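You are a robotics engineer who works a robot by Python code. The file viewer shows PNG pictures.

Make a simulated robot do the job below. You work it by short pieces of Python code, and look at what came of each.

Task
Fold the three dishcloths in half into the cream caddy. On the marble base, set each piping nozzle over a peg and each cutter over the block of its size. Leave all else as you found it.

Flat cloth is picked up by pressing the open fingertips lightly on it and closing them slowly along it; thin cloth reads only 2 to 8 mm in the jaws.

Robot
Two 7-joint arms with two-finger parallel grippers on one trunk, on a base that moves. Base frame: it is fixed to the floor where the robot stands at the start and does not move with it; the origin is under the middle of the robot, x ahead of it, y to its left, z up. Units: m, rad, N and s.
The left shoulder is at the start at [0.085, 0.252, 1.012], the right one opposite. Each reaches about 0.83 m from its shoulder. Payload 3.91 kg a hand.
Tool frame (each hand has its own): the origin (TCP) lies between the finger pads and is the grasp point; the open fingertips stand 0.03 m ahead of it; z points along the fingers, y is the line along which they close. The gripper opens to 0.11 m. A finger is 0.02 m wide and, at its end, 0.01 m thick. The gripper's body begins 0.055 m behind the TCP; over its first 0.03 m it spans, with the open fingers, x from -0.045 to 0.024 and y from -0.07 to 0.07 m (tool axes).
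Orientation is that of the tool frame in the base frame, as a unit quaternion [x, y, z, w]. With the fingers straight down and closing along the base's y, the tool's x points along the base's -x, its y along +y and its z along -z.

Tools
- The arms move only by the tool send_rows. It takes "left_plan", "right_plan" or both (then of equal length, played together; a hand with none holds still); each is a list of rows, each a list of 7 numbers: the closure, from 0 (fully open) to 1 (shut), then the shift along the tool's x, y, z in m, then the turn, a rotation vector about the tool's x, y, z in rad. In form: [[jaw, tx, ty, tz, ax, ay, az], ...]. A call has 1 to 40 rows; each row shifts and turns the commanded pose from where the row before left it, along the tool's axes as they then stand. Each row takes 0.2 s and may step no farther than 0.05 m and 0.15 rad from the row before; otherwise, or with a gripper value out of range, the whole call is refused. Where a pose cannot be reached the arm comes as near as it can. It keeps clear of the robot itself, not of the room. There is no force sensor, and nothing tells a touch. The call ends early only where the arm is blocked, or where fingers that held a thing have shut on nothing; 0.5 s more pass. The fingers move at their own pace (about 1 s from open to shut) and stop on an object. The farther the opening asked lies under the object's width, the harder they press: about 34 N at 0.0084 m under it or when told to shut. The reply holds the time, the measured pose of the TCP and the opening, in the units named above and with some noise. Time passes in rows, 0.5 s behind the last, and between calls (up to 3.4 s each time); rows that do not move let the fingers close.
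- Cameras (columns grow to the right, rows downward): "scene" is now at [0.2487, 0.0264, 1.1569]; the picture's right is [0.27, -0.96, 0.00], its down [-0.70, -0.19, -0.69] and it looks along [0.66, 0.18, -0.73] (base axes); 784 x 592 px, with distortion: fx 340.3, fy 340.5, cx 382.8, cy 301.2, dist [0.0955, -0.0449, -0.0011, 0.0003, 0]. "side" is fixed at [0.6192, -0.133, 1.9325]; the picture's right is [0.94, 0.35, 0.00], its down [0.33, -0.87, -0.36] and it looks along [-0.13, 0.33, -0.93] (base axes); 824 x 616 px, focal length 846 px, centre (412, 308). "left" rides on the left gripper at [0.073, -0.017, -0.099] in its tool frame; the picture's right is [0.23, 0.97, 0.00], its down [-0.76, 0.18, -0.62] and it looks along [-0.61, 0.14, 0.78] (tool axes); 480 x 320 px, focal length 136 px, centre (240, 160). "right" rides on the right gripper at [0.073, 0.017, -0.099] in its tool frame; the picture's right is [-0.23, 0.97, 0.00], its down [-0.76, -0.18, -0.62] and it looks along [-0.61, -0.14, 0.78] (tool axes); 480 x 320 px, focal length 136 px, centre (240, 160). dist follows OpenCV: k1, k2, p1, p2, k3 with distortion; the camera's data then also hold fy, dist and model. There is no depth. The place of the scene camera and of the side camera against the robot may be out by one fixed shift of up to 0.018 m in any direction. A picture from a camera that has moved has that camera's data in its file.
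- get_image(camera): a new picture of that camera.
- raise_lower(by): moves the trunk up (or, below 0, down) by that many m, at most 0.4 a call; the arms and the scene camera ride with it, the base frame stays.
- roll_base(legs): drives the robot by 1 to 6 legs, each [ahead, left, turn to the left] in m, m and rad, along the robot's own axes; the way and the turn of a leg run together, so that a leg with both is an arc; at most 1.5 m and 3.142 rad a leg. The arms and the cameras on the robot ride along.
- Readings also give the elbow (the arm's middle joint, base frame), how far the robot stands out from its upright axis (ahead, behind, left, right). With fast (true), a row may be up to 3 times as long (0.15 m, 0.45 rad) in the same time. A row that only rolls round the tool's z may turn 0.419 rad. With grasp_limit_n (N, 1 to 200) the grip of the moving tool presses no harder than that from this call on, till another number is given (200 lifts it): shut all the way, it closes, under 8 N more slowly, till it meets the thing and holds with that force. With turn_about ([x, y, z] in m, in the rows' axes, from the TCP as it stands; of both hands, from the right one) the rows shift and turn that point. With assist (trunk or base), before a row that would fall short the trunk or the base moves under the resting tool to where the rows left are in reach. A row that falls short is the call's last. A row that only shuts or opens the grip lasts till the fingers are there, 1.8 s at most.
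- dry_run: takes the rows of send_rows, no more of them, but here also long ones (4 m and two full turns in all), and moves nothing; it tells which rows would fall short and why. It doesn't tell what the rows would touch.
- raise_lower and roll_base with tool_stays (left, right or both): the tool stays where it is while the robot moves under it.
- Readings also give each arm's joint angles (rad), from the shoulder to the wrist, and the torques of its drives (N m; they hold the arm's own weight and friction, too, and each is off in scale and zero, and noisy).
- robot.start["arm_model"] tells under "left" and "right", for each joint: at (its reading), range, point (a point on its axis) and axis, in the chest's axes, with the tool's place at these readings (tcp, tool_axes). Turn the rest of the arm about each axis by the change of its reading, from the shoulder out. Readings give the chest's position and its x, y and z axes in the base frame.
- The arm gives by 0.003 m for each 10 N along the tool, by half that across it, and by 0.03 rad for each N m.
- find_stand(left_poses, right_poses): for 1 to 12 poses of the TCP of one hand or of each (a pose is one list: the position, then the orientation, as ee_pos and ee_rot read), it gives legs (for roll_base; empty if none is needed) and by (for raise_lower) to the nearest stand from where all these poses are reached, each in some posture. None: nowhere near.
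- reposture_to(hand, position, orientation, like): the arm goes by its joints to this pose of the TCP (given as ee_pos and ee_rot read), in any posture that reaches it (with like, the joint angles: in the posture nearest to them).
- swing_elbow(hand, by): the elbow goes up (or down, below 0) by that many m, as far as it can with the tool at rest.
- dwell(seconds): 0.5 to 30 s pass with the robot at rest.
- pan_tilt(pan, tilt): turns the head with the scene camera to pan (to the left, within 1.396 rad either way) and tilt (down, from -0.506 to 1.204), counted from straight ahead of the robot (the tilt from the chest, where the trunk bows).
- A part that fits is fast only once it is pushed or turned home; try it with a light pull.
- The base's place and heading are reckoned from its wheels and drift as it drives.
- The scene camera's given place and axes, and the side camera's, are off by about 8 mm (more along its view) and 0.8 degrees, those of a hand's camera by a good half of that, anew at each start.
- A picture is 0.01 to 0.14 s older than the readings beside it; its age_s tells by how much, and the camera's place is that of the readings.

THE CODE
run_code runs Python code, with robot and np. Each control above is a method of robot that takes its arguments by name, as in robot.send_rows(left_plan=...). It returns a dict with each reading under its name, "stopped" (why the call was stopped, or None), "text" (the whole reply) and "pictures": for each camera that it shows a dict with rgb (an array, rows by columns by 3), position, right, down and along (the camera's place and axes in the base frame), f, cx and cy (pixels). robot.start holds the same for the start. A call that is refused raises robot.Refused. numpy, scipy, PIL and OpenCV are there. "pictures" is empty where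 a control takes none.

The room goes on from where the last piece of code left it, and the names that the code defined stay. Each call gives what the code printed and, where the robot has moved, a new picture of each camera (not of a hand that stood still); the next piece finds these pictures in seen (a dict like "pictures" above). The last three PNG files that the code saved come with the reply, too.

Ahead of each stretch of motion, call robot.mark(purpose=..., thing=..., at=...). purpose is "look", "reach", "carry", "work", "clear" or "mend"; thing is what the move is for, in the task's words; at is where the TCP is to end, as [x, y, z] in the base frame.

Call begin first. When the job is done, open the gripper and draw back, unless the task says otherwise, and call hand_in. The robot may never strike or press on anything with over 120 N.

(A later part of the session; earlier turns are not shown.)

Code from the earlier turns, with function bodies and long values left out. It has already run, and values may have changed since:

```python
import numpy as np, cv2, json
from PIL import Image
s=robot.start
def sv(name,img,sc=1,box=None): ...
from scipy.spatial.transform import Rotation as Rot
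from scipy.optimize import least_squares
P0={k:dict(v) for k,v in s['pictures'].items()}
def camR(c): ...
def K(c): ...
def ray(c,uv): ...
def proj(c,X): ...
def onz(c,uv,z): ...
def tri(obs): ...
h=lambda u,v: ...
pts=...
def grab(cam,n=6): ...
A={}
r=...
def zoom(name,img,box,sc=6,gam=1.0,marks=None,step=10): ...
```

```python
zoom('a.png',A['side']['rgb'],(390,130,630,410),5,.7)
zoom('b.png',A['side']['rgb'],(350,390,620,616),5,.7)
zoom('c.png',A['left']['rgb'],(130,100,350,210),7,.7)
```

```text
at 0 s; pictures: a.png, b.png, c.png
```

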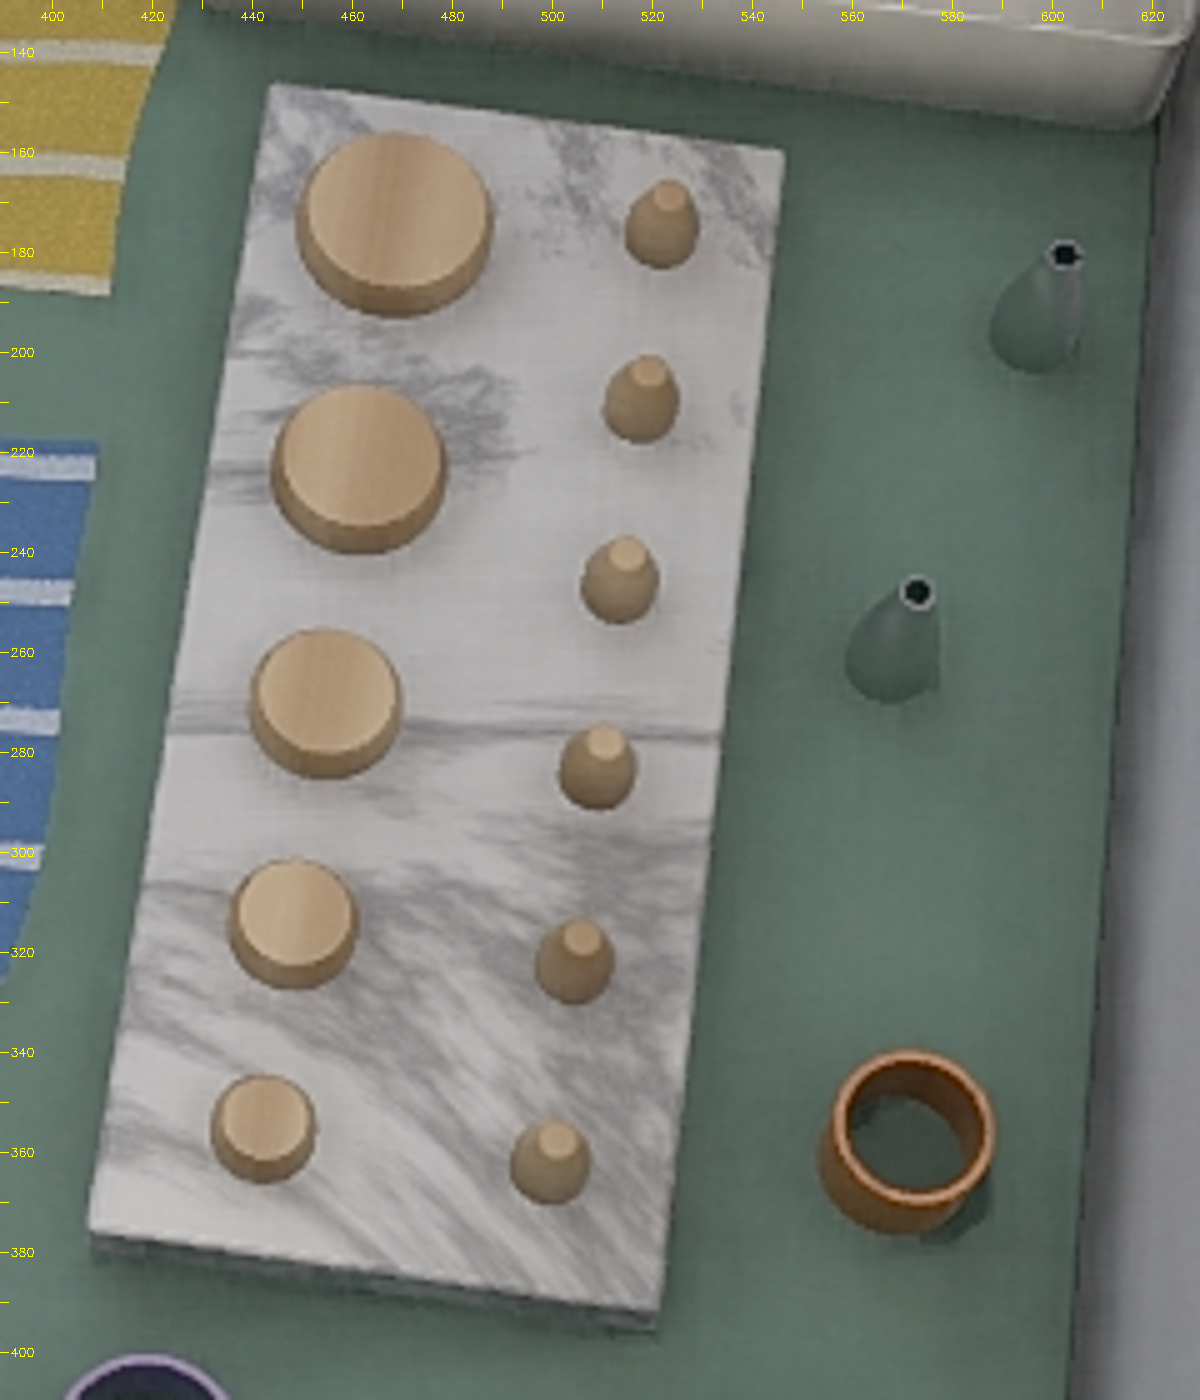

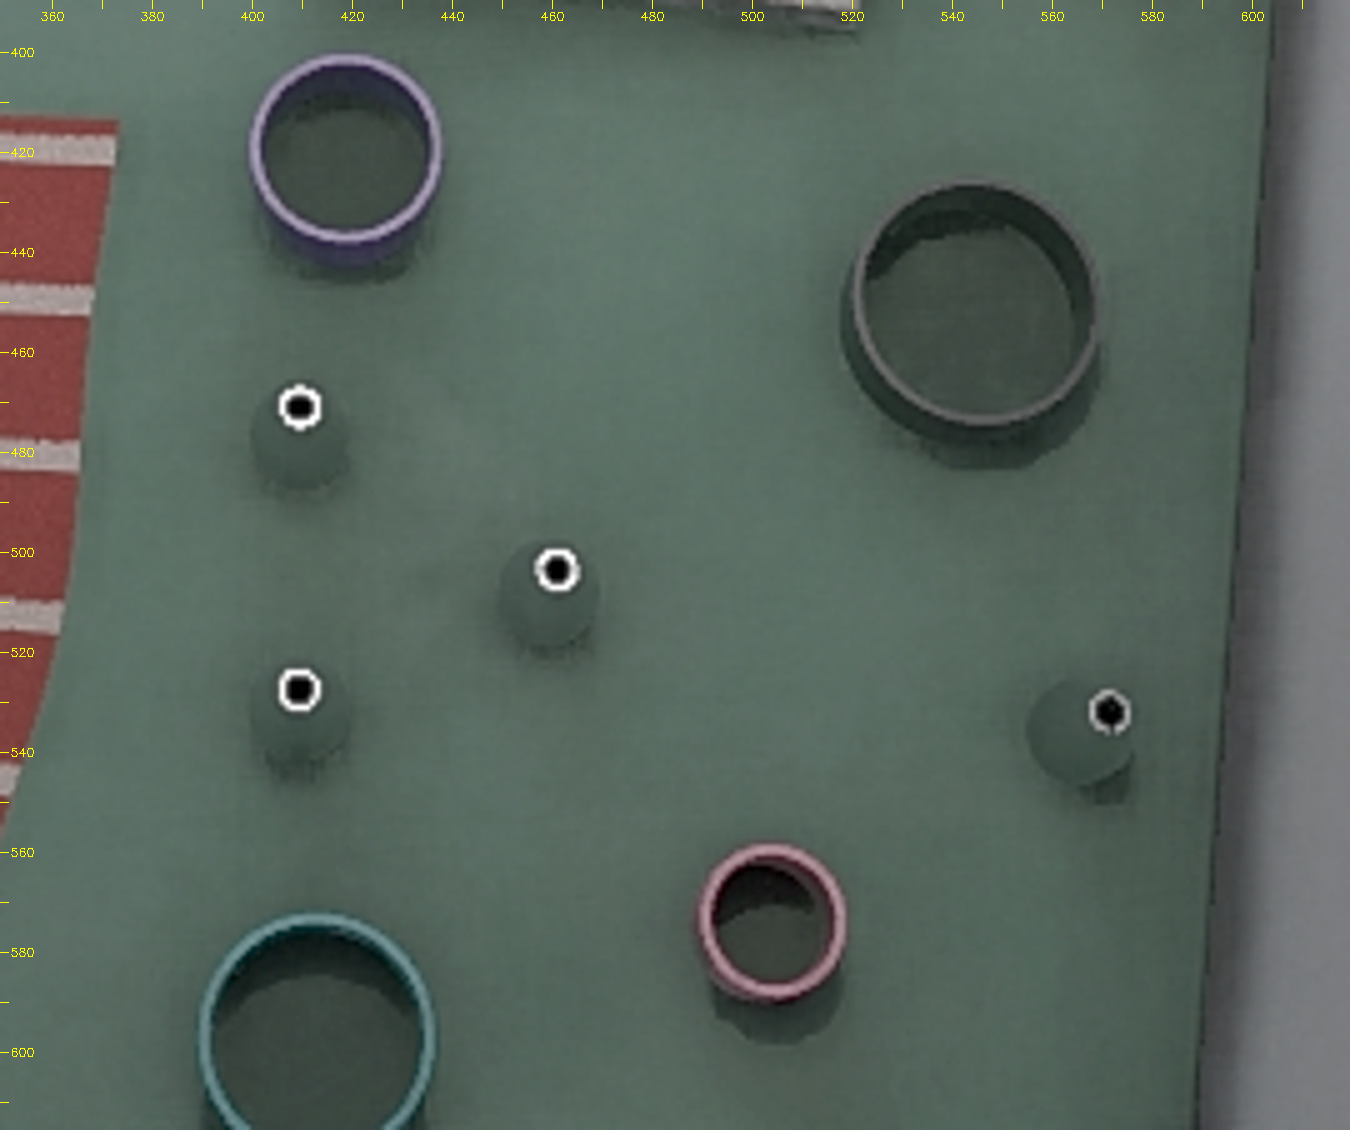

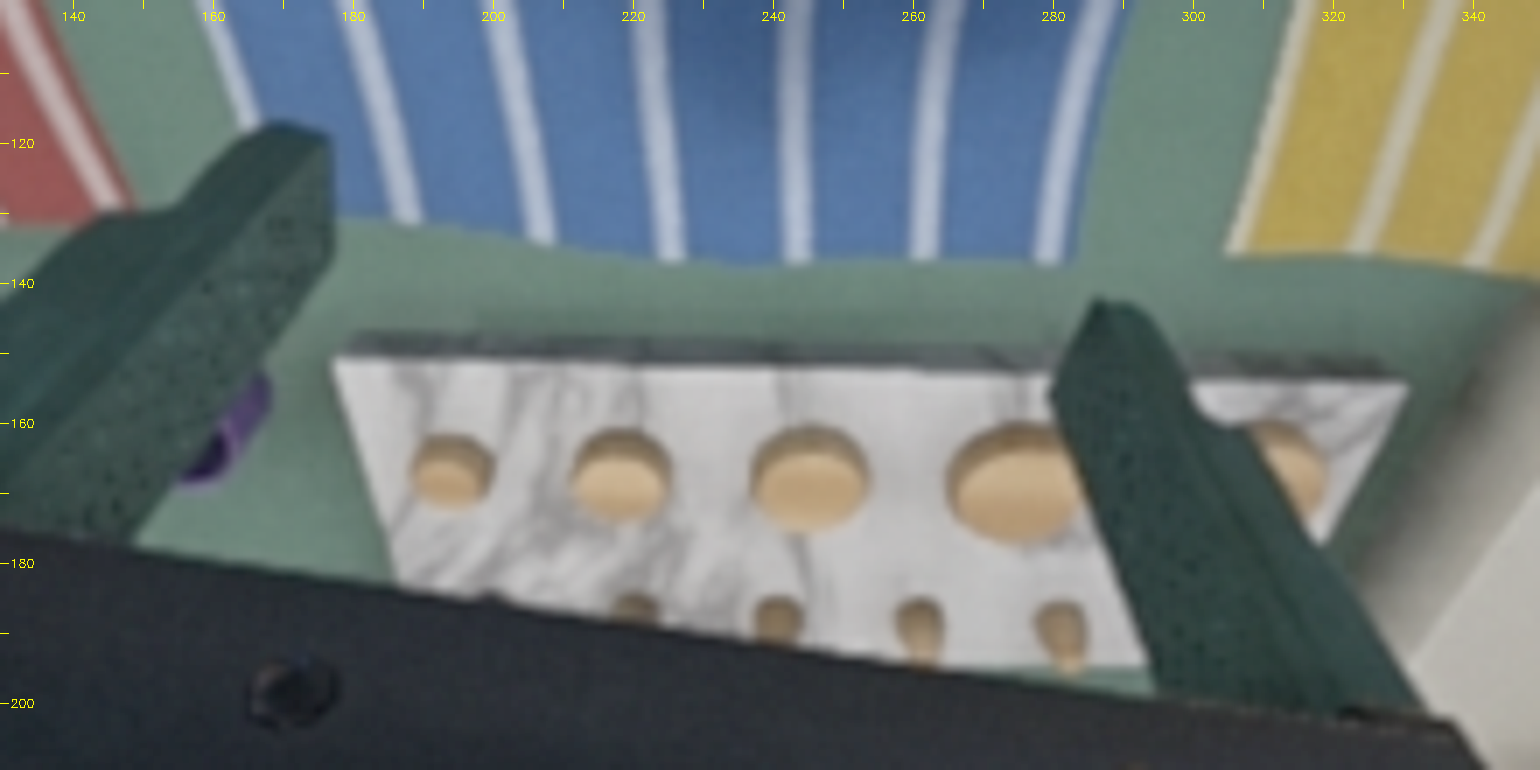

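```python
def zoom(name,img,box,sc=6,gam=1.0,marks=None,step=10,lines=None):
    x0,y0,x1,y1=[int(v) for v in box]
    im=Image.fromarray(img).crop((x0,y0,x1,y1))
    im=np.array(im.resize((im.width*sc,im.height*sc),Image.BICUBIC))
    if gam!=1: im=(255*(im/255.)**gam).astype(np.uint8)
    im=np.ascontiguousarray(im)
    for x in range((x0//step+1)*step,x1,step):
        X=int((x-x0)*sc); cv2.line(im,(X,0),(X,8),(255,255,0),1); 
        if x%(2*step)==0: cv2.putText(im,str(x),(X-12,20),0,.4,(255,255,0),1)
    for y in range((y0//step+1)*step,y1,step):
        Y=int((y-y0)*sc); cv2.line(im,(0,Y),(8,Y),(255,255,0),1); 
        if y%(2*step)==0: cv2.putText(im,str(y),(10,Y+4),0,.4,(255,255,0),1)
    if marks is not None:
        for u,v in np.atleast_2d(marks):
            if np.isfinite(u) and abs(u)<1e4 and abs(v)<1e4: cv2.circle(im,(int((u-x0)*sc),int((v-y0)*sc)),2,(255,0,0),-1)
    if lines is not None:
        for L in lines:
            L=np.clip((np.array(L)-[x0,y0])*sc,-2e4,2e4)
            cv2.polylines(im,[np.round(L*16).astype(np.int32)],False,(255,0,255),1,cv2.LINE_AA,4)
    if name: Image.fromarray(im).save(name)
    return im
OBS=[]
def add(cam,x0,y0,sc,d):
    for k,(X,Y) in d.items(): OBS.append((cam,k,np.array([x0+X/sc,y0+Y/sc])))
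add('side',390,130,5,dict(m_nl=(271,85),m_fl=(784,152),m_fr=(659,1309),m_nr=(88,1229),b_5=(397,209),b_4=(361,455),b_3=(326,691),b_2=(295,912),b_1=(264,1119),
 p_6=(670,197),p_5=(649,372),p_4=(627,554),p_3=(604,743),p_2=(582,937),p_1=(557,1140),n_6=(1065,255),n_5=(918,592),c_or=(914,1128),t_yfr=(109,296),t_bfl=(98,441)))
add('side',350,390,5,dict(c_pu=(346,149),c_bk=(977,303),c_pk=(773,921),c_te=(317,1034),n_1=(300,407),n_2=(299,689),n_3=(557,569),n_4=(1110,711),t_rfl=(119,120),t_r1=(115,151),t_r2=(92,301),t_r3=(80,457),t_r4=(62,618),t_r5=(17,781)))
add('side',220,130,6,dict(t_b1=(1134,562),t_b2=(1106,712),t_b3=(1091,868),t_b4=(1069,1030)))
add('scene',0,130,4,dict(m_nl=(138,576),m_nr=(1302,637),m_fr=(1371,361),b_5=(343,466),b_3=(828,492),b_2=(1034,499),b_1=(1219,508),p_4=(767,321),p_3=(930,330),p_2=(1092,339),p_1=(1254,347),n_6=(616,152),n_5=(859,206),c_or=(1252,245),t_yfr=(306,718),t_bfl=(478,714),t_b1=(506,716),t_b2=(642,723),t_b3=(784,723),t_b4=(922,730),t_b5=(1055,750),t_b6=(1186,772)))
add('scene',290,160,4,dict(n_1=(570,416),n_2=(796,405),n_3=(654,288),n_4=(666,88),c_pu=(337,450),c_bk=(410,171),c_pk=(835,232),c_te=(1033,427),t_rfl=(303,653),t_r1=(331,654),t_r2=(467,660),t_r3=(605,658),t_r4=(744,661),t_r5=(893,681)))
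add('left',130,100,7,dict(m_nr=(332,358),m_nl=(1409,383),b_1=(450,484),b_2=(620,489),b_3=(808,491),b_4=(1017,496),t_bfl=(1075,264),t_b1=(1048,264),t_b2=(924,262),t_b3=(797,262),t_b4=(671,262),t_b5=(543,244),t_b6=(408,223),t_yfr=(1225,254)))
def corr(c,d):
    c=dict(c); R=Rot.from_rotvec(d[3:]@camR(c)).as_matrix()   # d in camera axes
    c['position']=c['position']+d[:3]@camR(c)
    for k in ['right','down','along']: c[k]=R@c[k]
    return c
names=sorted({k for _,k,_ in OBS}); groups=sorted({k[0] for k in names}); cams=['scene','side','left']
z0=dict(t=.865,m=.878,b=.89,p=.9,n=.905,c=.895)
x0=[np.zeros(18),[z0[g] for g in groups]]
for k in names:
    cam,_,uv=[o for o in OBS if o[1]==k][0]; x0.append(onz(A[cam],uv,z0[k[0]])[:2])
x0=np.concatenate(x0)
def unpack(x):
    C={c:corr(A[c],x[6*i:6*i+6]) for i,c in enumerate(cams)}
    Z=dict(zip(groups,x[18:18+len(groups)])); xy=x[18+len(groups):].reshape(-1,2)
    return C,Z,{k:np.r_[xy[i],Z[k[0]]] for i,k in enumerate(names)}
def res(x):
    C,Z,X=unpack(x); r=[(proj(C[c],X[k])-uv)/.4 for c,k,uv in OBS]
    r.append(x[:18]/np.r_[[.008,.008,.011],[.008]*3,[.008,.008,.011],[.008]*3,[.003]*3,[.006]*3])
    return np.concatenate(r)
sol=least_squares(res,x0,loss='soft_l1'); C,Z,X=unpack(sol.x)
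print(sol.x[:18].reshape(3,6).round(4),Z, np.sqrt(np.mean(res(sol.x)**2)))
for k in names: print(k,X[k].round(4),[(c,(proj(C[c],X[k])-uv).round(1)) for c,kk,uv in OBS if kk==k])
def tool(r,hand): return np.array(r[hand+'_ee_pos']),Rot.from_quat(r[hand+'_ee_rot']).as_matrix()
def tips(p,R,w): return np.array([p+R@np.array([sx*.01,sy*(w/2+t),.03]) for sy in(-1,1) for sx in(-1,1) for t in (0,.01)])
p,R=tool(s,'left'); T=tips(p,R,.11)
zoom('a.png',A['scene']['rgb'],(0,130,260,320),5,.7,marks=proj(C['scene'],T))
zoom('b.png',A['side']['rgb'],(280,220,360,300),10,.7,marks=proj(C['side'],T))
zoom('c.png',A['left']['rgb'],(130,100,350,210),7,.7,marks=proj(C['left'],T))
```

```text
[[ 0.0162  0.002  -0.0011  0.0084 -0.0045 -0.0045]
 [ 0.0051  0.0066  0.0082  0.0034  0.0034  0.0014]
 [ 0.0016  0.0002 -0.001  -0.0021 -0.0012  0.0031]] {'b': np.float64(0.8850270272942755), 'c': np.float64(0.8823194225419398), 'm': np.float64(0.8719290008823649), 'n': np.float64(0.8990330019107454), 'p': np.float64(0.8963204197891393), 't': np.float64(0.8555609365723262)} 0.48420180212830854
b_1 [0.5477 0.1964 0.885 ] [('side', array([0.3, 0.3])), ('scene', array([-0.5,  0.5])), ('left', array([-0.3,  0.1]))]
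b_2 [0.5361 0.2529 0.885 ] [('side', array([0.2, 0.3])), ('scene', array([-0.2,  0.3])), ('left', array([0.1, 0. ]))]
b_3 [0.5223 0.3152 0.885 ] [('side', array([-0.2,  0.4])), ('scene', array([-0.1, -0.3])), ('left', array([0.2, 0.1]))]
b_4 [0.5079 0.3853 0.885 ] [('side', array([-0.1,  0.2])), ('left', array([0.5, 0.2]))]
b_5 [0.4918 0.4618 0.885 ] [('side', array([-0.2,  0. ])), ('scene', array([-0. , -0.4]))]
c_bk [0.7084 0.1238 0.8823] [('side', array([ 0.1, -0.3])), ('scene', array([0.4, 0.1]))]
c_or [0.7052 0.2539 0.8823] [('side', array([0.1, 0. ])), ('scene', array([-0. ,  0.4]))]
c_pk [ 0.7068 -0.033   0.8823] [('side', array([ 0.2, -0.2])), ('scene', array([0.2, 0.3]))]
c_pu [0.5483 0.1053 0.8823] [('side', array([-0.2, -0. ])), ('scene', array([-0. , -0.4]))]
c_te [ 0.6147 -0.0945  0.8823] [('side', array([-0.3,  0.2])), ('scene', array([-0.2, -0.4]))]
m_fl [0.5878 0.5258 0.8719] [('side', array([-0., -0.]))]
m_fr [0.6584 0.1879 0.8719] [('side', array([-0.1,  0.1])), ('scene', array([-0.2, -0.2]))]
m_nl [0.4431 0.4954 0.8719] [('side', array([-0. , -0.1])), ('scene', array([-0.1,  0.2])), ('left', array([-0.3,  0.5]))]
m_nr [0.5139 0.1562 0.8719] [('side', array([-0.1,  0.5])), ('scene', array([-0.2,  0.1])), ('left', array([0.2, 0.2]))]
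n_1 [0.5616 0.0381 0.899 ] [('side', array([0.2, 0.1])), ('scene', array([-0. ,  0.4]))]
n_2 [ 0.5844 -0.0241  0.899 ] [('side', array([0., 0.])), ('scene', array([-0. ,  0.1]))]
n_3 [0.6322 0.0234 0.899 ] [('side', array([ 0.1, -0. ])), ('scene', array([0.1, 0.1]))]
n_4 [0.7649 0.0377 0.899 ] [('side', array([-0.,  0.])), ('scene', array([-0.1, -0.1]))]
n_5 [0.6619 0.3921 0.899 ] [('side', array([-0.1,  0. ])), ('scene', array([-0. , -0.3]))]
n_6 [0.6708 0.5047 0.899 ] [('side', array([-0.1, -0.1])), ('scene', array([ 0.1, -0.2]))]
p_1 [0.6198 0.2137 0.8963] [('side', array([-0. ,  0.1])), ('scene', array([-0.1, -0. ]))]
p_2 [0.6086 0.2684 0.8963] [('side', array([-0.1,  0. ])), ('scene', array([-0. , -0.1]))]
p_3 [0.597  0.3226 0.8963] [('side', array([ 0. , -0.1])), ('scene', array([0.1, 0.1]))]
p_4 [0.5858 0.3772 0.8963] [('side', array([-0. , -0.1])), ('scene', array([0.1, 0. ]))]
p_5 [0.5745 0.4314 0.8963] [('side', array([-0., -0.]))]
p_6 [0.5633 0.4856 0.8963] [('side', array([-0., -0.]))]
t_b1 [0.4358 0.3706 0.8556] [('side', array([ 0. , -0.2])), ('scene', array([ 0.1, -0. ])), ('left', array([-0. , -0.2]))]
t_b2 [0.4436 0.3322 0.8556] [('side', array([ 0.2, -0.2])), ('scene', array([0.2, 0.1])), ('left', array([ 0. , -0.5]))]
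t_b3 [0.4541 0.294  0.8556] [('side', array([ 0.1, -0.1])), ('scene', array([0.1, 0.3])), ('left', array([0.1, 0. ]))]
t_b4 [0.463  0.2552 0.8556] [('side', array([-0.2, -0.3])), ('scene', array([ 0.2, -0.2])), ('left', array([ 0. , -0.2]))]
t_b5 [0.4662 0.2149 0.8556] [('scene', array([-0.1, -0.2])), ('left', array([-0.2, -0.2]))]
t_b6 [0.4685 0.1748 0.8556] [('scene', array([ 0. , -0.1])), ('left', array([ 0.1, -0.1]))]
t_bfl [0.4341 0.3787 0.8556] [('side', array([0.3, 0.1])), ('scene', array([-0.1,  0.1])), ('left', array([-0.1, -0.1]))]
t_r1 [0.4913 0.0903 0.8556] [('side', array([ 0.1, -0. ])), ('scene', array([0. , 0.1]))]
t_r2 [0.4998 0.0521 0.8556] [('side', array([ 0., -0.])), ('scene', array([0., 0.]))]
t_r3 [0.5114 0.0144 0.8556] [('side', array([0., 0.])), ('scene', array([-0.,  0.]))]
t_r4 [ 0.5215 -0.0238  0.8556] [('side', array([-0.1, -0.2])), ('scene', array([ 0.2, -0.2]))]
t_r5 [ 0.5256 -0.0639  0.8556] [('side', array([-0.2, -0.1])), ('scene', array([ 0.1, -0.3]))]
t_rfl [0.4893 0.0982 0.8556] [('side', array([0.1, 0. ])), ('scene', array([-0. ,  0.2]))]
t_yfr [0.4202 0.4231 0.8556] [('side', array([-0.1, -0.1])), ('scene', array([-0. , -0.1])), ('left', array([-0.1,  0.1]))]
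at 0 s; pictures: a.png, b.png, c.png
```

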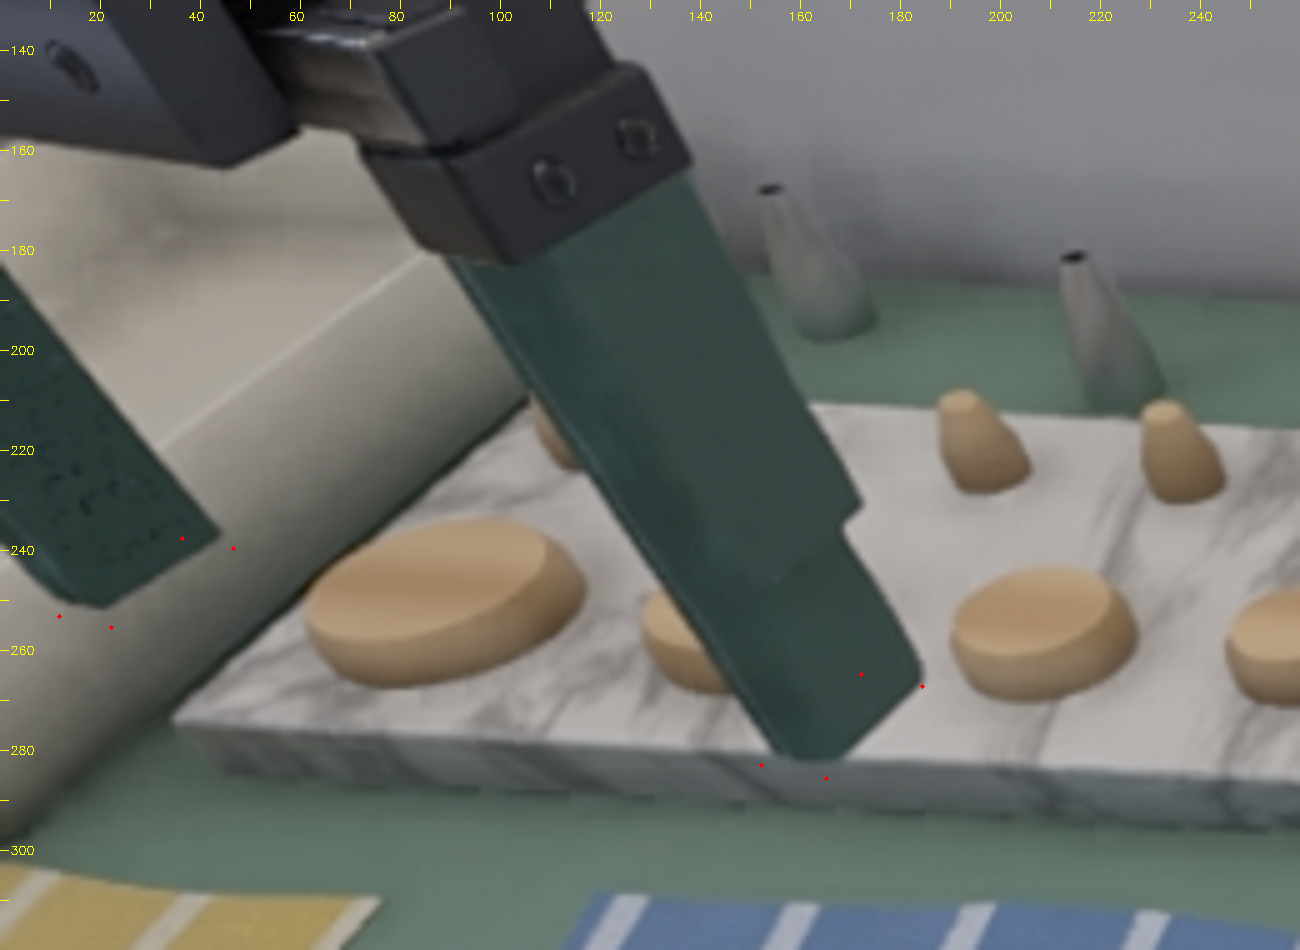

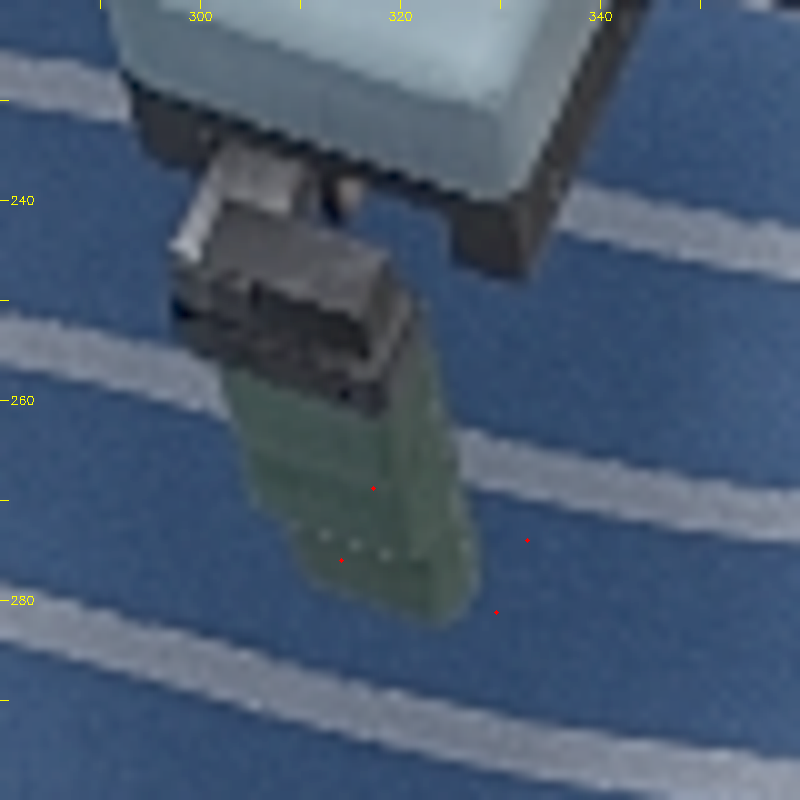

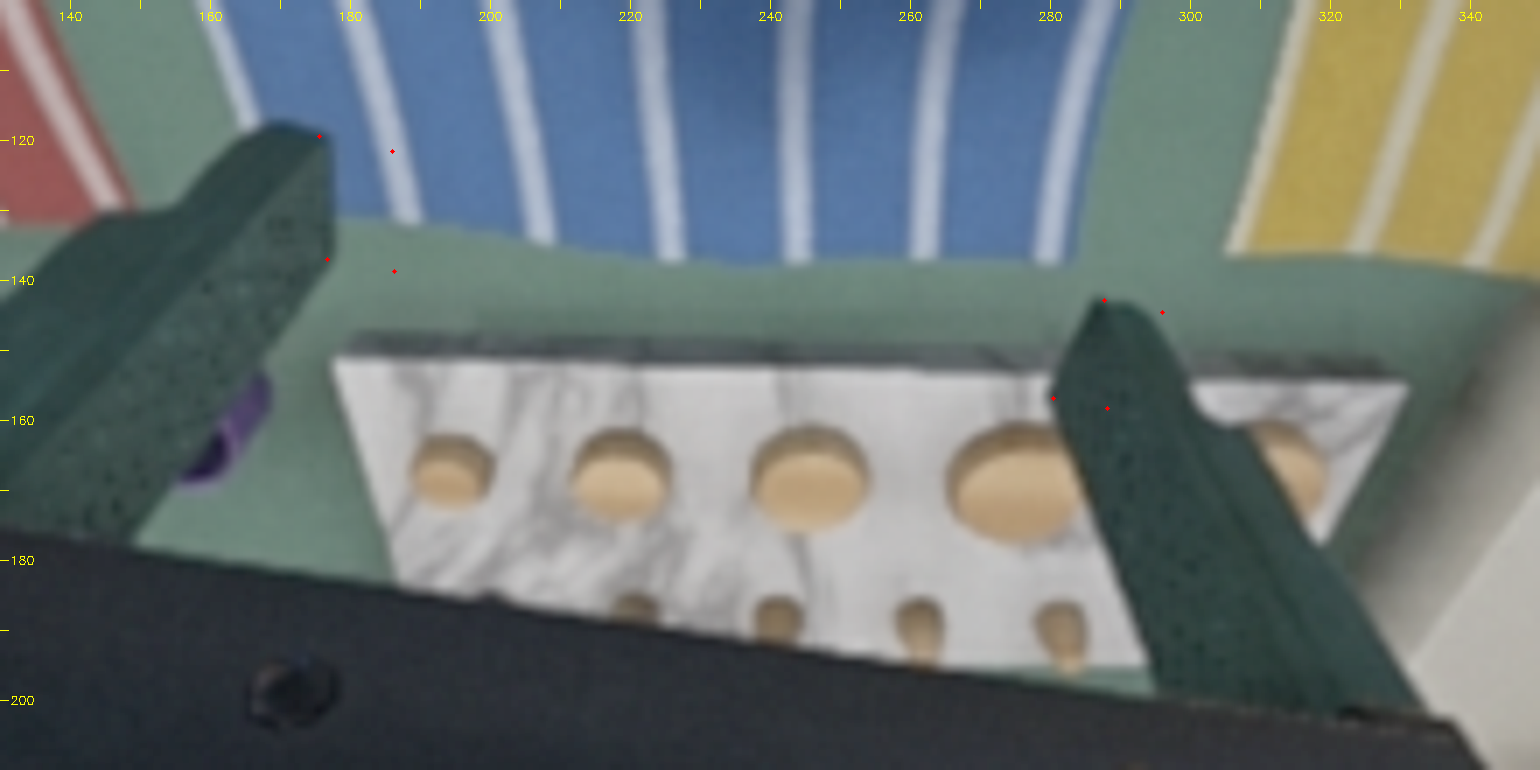

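```python
DC={c:sol.x[6*i:6*i+6].copy() for i,c in enumerate(cams)}
e=X['m_nl']-X['m_nr']; TH=np.arctan2(-e[0],e[1]); print(np.degrees(TH))
U=np.array([np.cos(TH),np.sin(TH),0]);V=np.array([-np.sin(TH),np.cos(TH),0]);W=np.array([0,0,1.]);RT=np.c_[U,V,W]
def B(u,v,z): return RT@np.array([u,v,z],float)
def Tb(p): return np.array(p)@RT
ZT=0.854
def ortho(name,c,z,u0,u1,v0,v1,res=.001,gam=.7,grid=.05,marks=None):
    # picture: up = +u, left = +v
    us=np.arange(u1,u0,-res)-res/2; vs=np.arange(v1,v0,-res)-res/2
    uu,vv=np.meshgrid(us,vs,indexing='ij'); Pw=np.c_[uu.ravel(),vv.ravel(),np.full(uu.size,z)]@RT.T
    px=proj(c,Pw)-.5; pc=(Pw-c['position'])@camR(c).T; bad=(pc[:,2]<0.01)|(np.hypot(pc[:,0],pc[:,1])>(1.5 if 'dist' in c else 5)*pc[:,2]); px[bad]=-99
    im=cv2.remap(c['rgb'],px[:,0].reshape(uu.shape).astype(np.float32),px[:,1].reshape(uu.shape).astype(np.float32),cv2.INTER_CUBIC)
    im=np.ascontiguousarray((255*(im/255.)**gam).astype(np.uint8))
    if grid:
        ov=im.copy()
        for u in np.arange(np.ceil(u0/grid)*grid,u1,grid):
            y=int(round((u1-u)/res)); cv2.line(ov,(0,y),(im.shape[1],y),(255,255,255),1); cv2.putText(im,'%.2f'%u,(2,y-2),0,.4,(255,255,0),1);cv2.putText(ov,'%.2f'%u,(2,y-2),0,.4,(255,255,0),1)
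        for v in np.arange(np.ceil(v0/grid)*grid,v1,grid):
            x=int(round((v1-v)/res)); cv2.line(ov,(x,0),(x,im.shape[0]),(255,255,255),1); cv2.putText(im,'%.2f'%v,(x+2,12),0,.4,(255,255,0),1);cv2.putText(ov,'%.2f'%v,(x+2,12),0,.4,(255,255,0),1)
        im=cv2.addWeighted(im,.75,ov,.25,0)
    if marks is not None:
        for m in marks: cv2.circle(im,(int((v1-m[1])/res),int((u1-m[0])/res)),2,(255,0,0),-1)
    if name: Image.fromarray(im).save(name)
    return im
ortho('a.png',C['side'],ZT,.15,.9,-.35,.8,.00075)
ortho('b.png',C['left'],ZT,.15,.9,-.35,.8,.00075)
for k in names: print(k,Tb(X[k]).round(4))
```

```text
11.787017835102558
b_1 [0.5763 0.0804 0.885 ]
b_2 [0.5764 0.1381 0.885 ]
b_3 [0.5756 0.2019 0.885 ]
b_4 [0.5759 0.2735 0.885 ]
b_5 [0.5758 0.3516 0.885 ]
c_bk [ 0.7187 -0.0235  0.8823]
c_or [0.7422 0.1045 0.8823]
c_pk [ 0.6852 -0.1767  0.8823]
c_pu [ 0.5583 -0.009   0.8823]
c_te [ 0.5824 -0.2181  0.8823]
m_fl [0.6828 0.3946 0.8719]
m_fr [0.6829 0.0494 0.8719]
m_nl [0.535  0.3944 0.8719]
m_nr [0.535  0.048  0.8719]
n_1 [ 0.5576 -0.0775  0.899 ]
n_2 [ 0.5671 -0.143   0.899 ]
n_3 [ 0.6237 -0.1062  0.899 ]
n_4 [ 0.7565 -0.1193  0.899 ]
n_5 [0.7281 0.2486 0.899 ]
n_6 [0.7597 0.357  0.899 ]
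p_1 [0.6504 0.0826 0.8963]
p_2 [0.6506 0.1384 0.8963]
p_3 [0.6503 0.1938 0.8963]
p_4 [0.6504 0.2496 0.8963]
p_5 [0.6505 0.305  0.8963]
p_6 [0.6506 0.3603 0.8963]
t_b1 [0.5023 0.2738 0.8556]
t_b2 [0.5021 0.2346 0.8556]
t_b3 [0.5046 0.195  0.8556]
t_b4 [0.5054 0.1552 0.8556]
t_b5 [0.5002 0.1152 0.8556]
t_b6 [0.4944 0.0754 0.8556]
t_bfl [0.5023 0.282  0.8556]
t_r1 [ 0.4993 -0.0119  0.8556]
t_r2 [ 0.5    -0.0511  0.8556]
t_r3 [ 0.5036 -0.0904  0.8556]
t_r4 [ 0.5057 -0.1298  0.8556]
t_r5 [ 0.5015 -0.1699  0.8556]
t_rfl [ 0.4991 -0.0038  0.8556]
t_yfr [0.4978 0.3284 0.8556]
at 0 s; pictures: a.png, b.png
```

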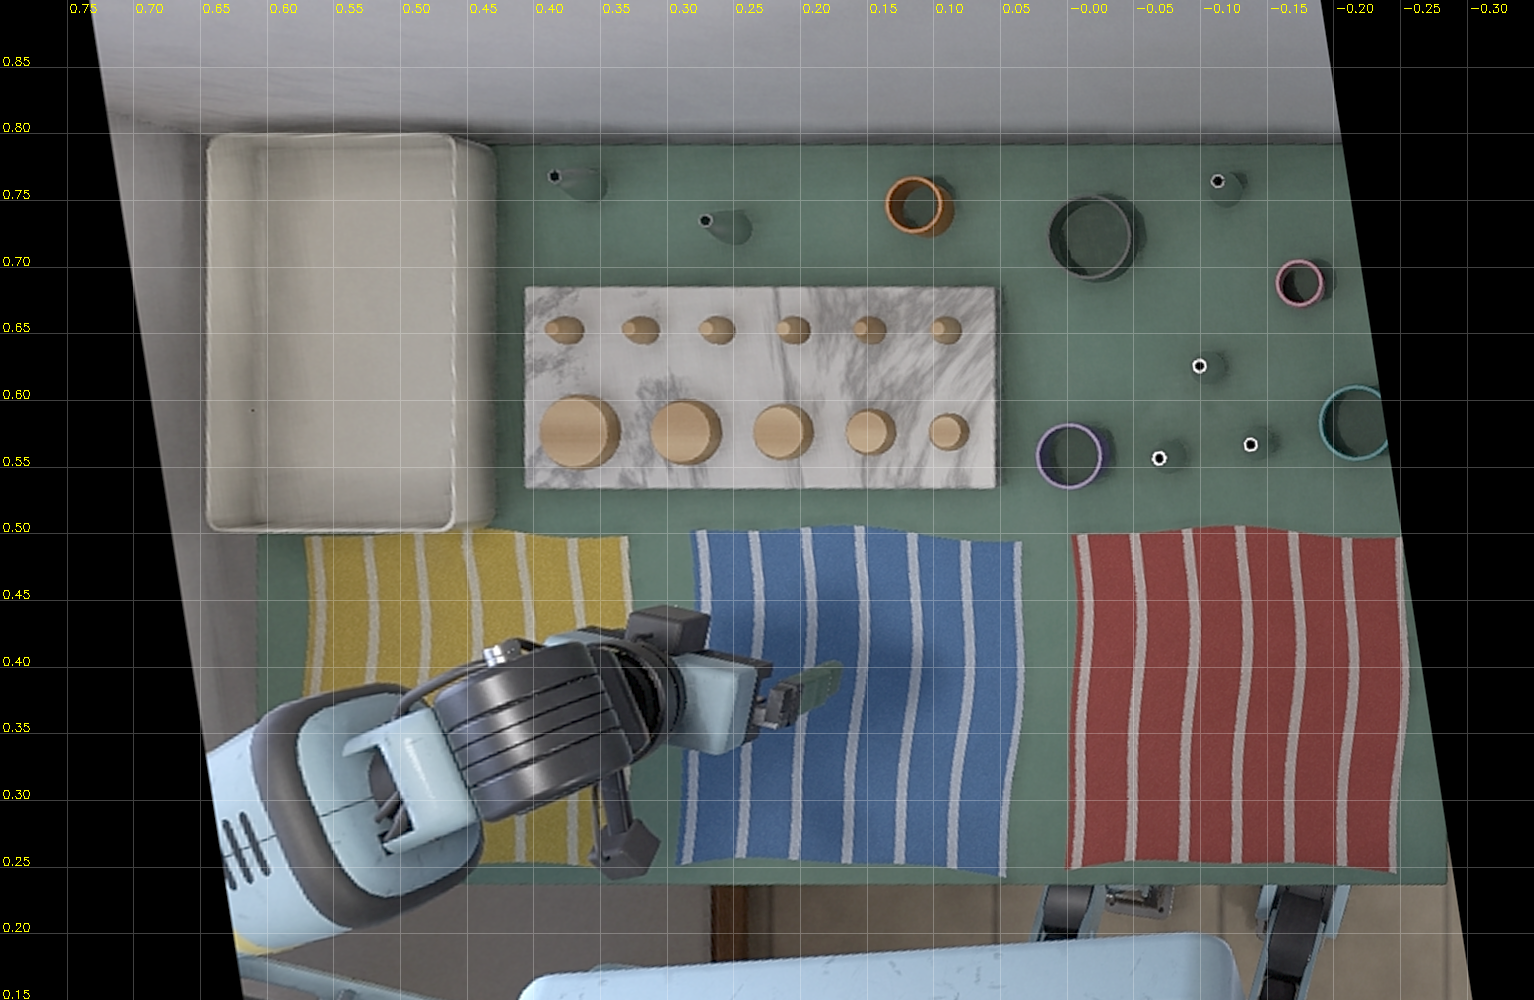

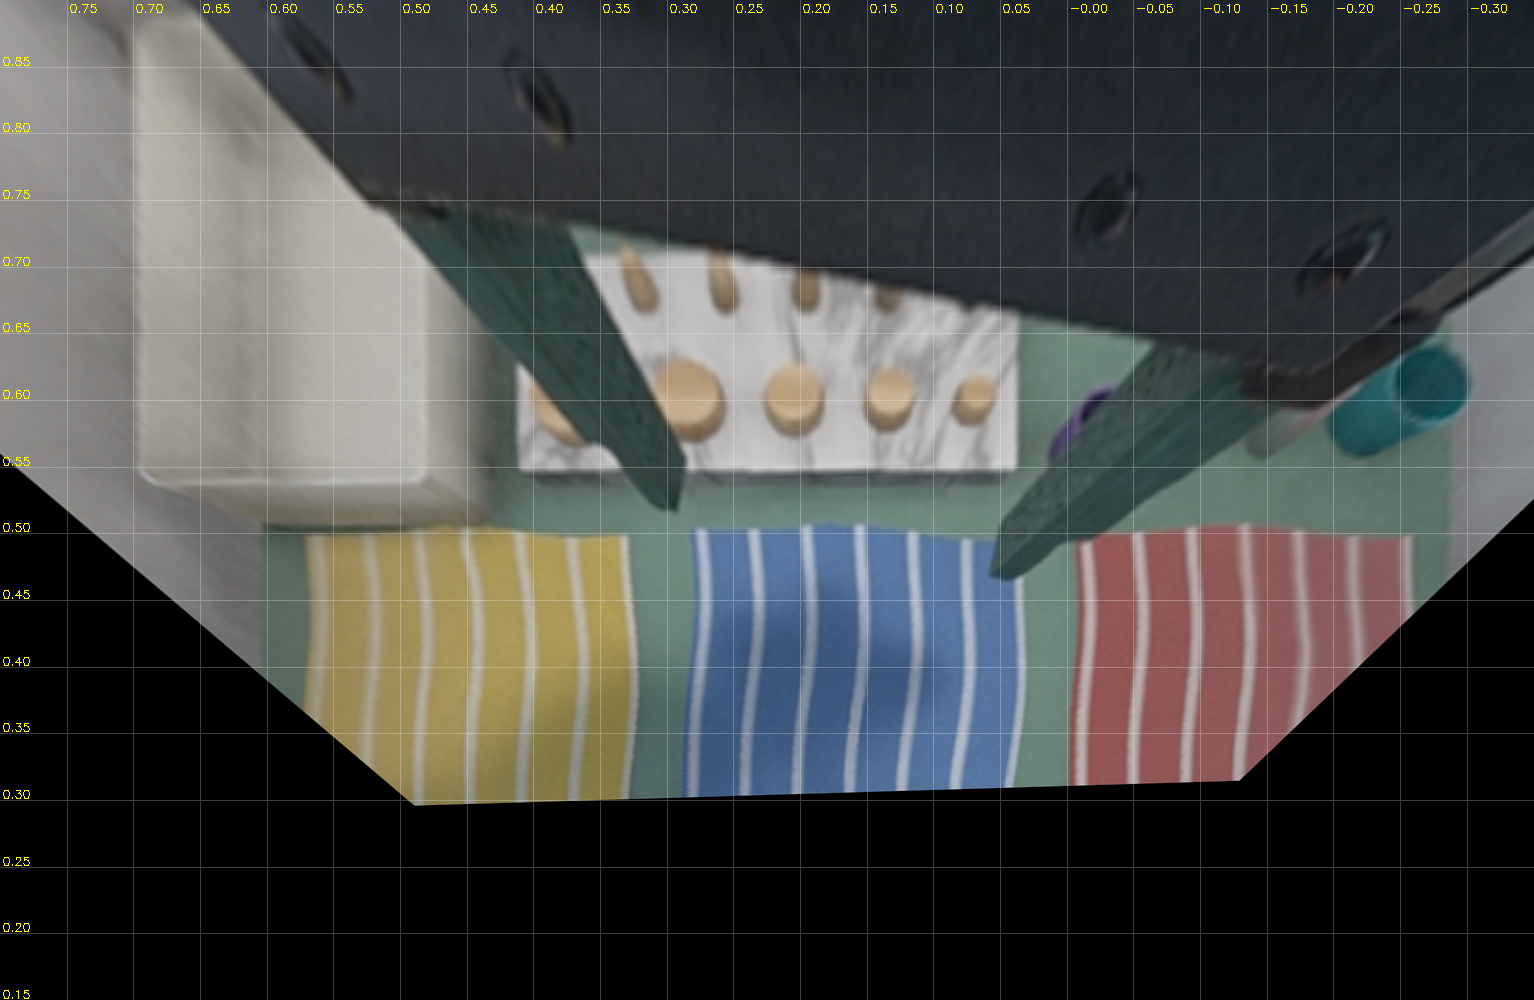

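```python
cr=A['right']
print('cam',Tb(cr['position']).round(3))
for nm,uv in dict(door_bottom_corner=(792/3,200/3),door_bottom_far=(590/3,308/3)).items():
    for z in (0,.05,.1): print(nm,z,Tb(onz(cr,uv,z)).round(3))
for nm,uv in dict(sil1=(1165/3,425/3),sil2=(1320/3,515/3),topcorner=(1390/3,590/3),handle_top=(1138/3,386/3),handle_bot=(828/3,212/3),door_top_far=(135/3,825/3),gap1=(1190/3,645/3),gap2=(1370/3,605/3)).items():
    d=Tb(ray(cr,uv)); print(nm,d.round(3),'dv/du',round(d[1]/d[0],3),'dz/du',round(d[2]/d[0],3))
cs=C['scene'];print(Tb(cs['position']).round(3))
for nm,uv in dict(gapback=(680,30),gapfront=(784,72),backedge=(572,238),b2=(690,0)).items():
    d=Tb(ray(cs,uv)); print(nm,d.round(3),'dv/du',round(d[1]/d[0],3),'dz/dv',round(d[2]/d[1],3))
r=robot.dry_run(left_plan=[[0,0,0,.05,0,0,0]]); print(r)
zoom('a.png',A['right']['rgb'],(240,0,480,240),5,.6)
zoom('b.png',A['side']['rgb'],(0,0,300,616),2,.6)
ortho('c.png',A['right'],0,-.6,.7,-1.1,.8,.0015,grid=.1)
```

```text
cam [ 0.036 -0.433  1.132]
door_bottom_corner 0 [ 0.173 -0.317  0.   ]
door_bottom_corner 0.05 [ 0.167 -0.323  0.05 ]
door_bottom_corner 0.1 [ 0.161 -0.328  0.1  ]
door_bottom_far 0 [ 0.171 -0.881  0.   ]
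door_bottom_far 0.05 [ 0.165 -0.861  0.05 ]
door_bottom_far 0.1 [ 0.159 -0.841  0.1  ]
sil1 [ 0.624  0.518 -0.585] dv/du 0.83 dz/du -0.939
sil2 [ 0.699  0.584 -0.412] dv/du 0.836 dz/du -0.589
topcorner [ 0.746  0.585 -0.319] dv/du 0.784 dz/du -0.428
handle_top [ 0.573  0.511 -0.641] dv/du 0.892 dz/du -1.118
handle_bot [ 0.167  0.158 -0.973] dv/du 0.945 dz/du -5.818
door_top_far [ 0.285 -0.949 -0.131] dv/du -3.329 dz/du -0.46
gap1 [ 0.847  0.409 -0.339] dv/du 0.483 dz/du -0.401
gap2 [ 0.763  0.566 -0.313] dv/du 0.742 dz/du -0.411
[ 0.248 -0.041  1.156]
gapback [ 0.86  -0.493 -0.131] dv/du -0.573 dz/dv 0.266
gapfront [ 0.751 -0.64  -0.165] dv/du -0.853 dz/dv 0.257
backedge [ 0.746 -0.419 -0.518] dv/du -0.561 dz/dv 1.237
b2 [ 0.867 -0.491 -0.087] dv/du -0.566 dz/dv 0.178
{'stopped': None, 'text': 'every row is in reach', 'every row is in reach': '', 'pictures': {}}
at 0 s; pictures: scene, side, a.png, b.png, c.png
```

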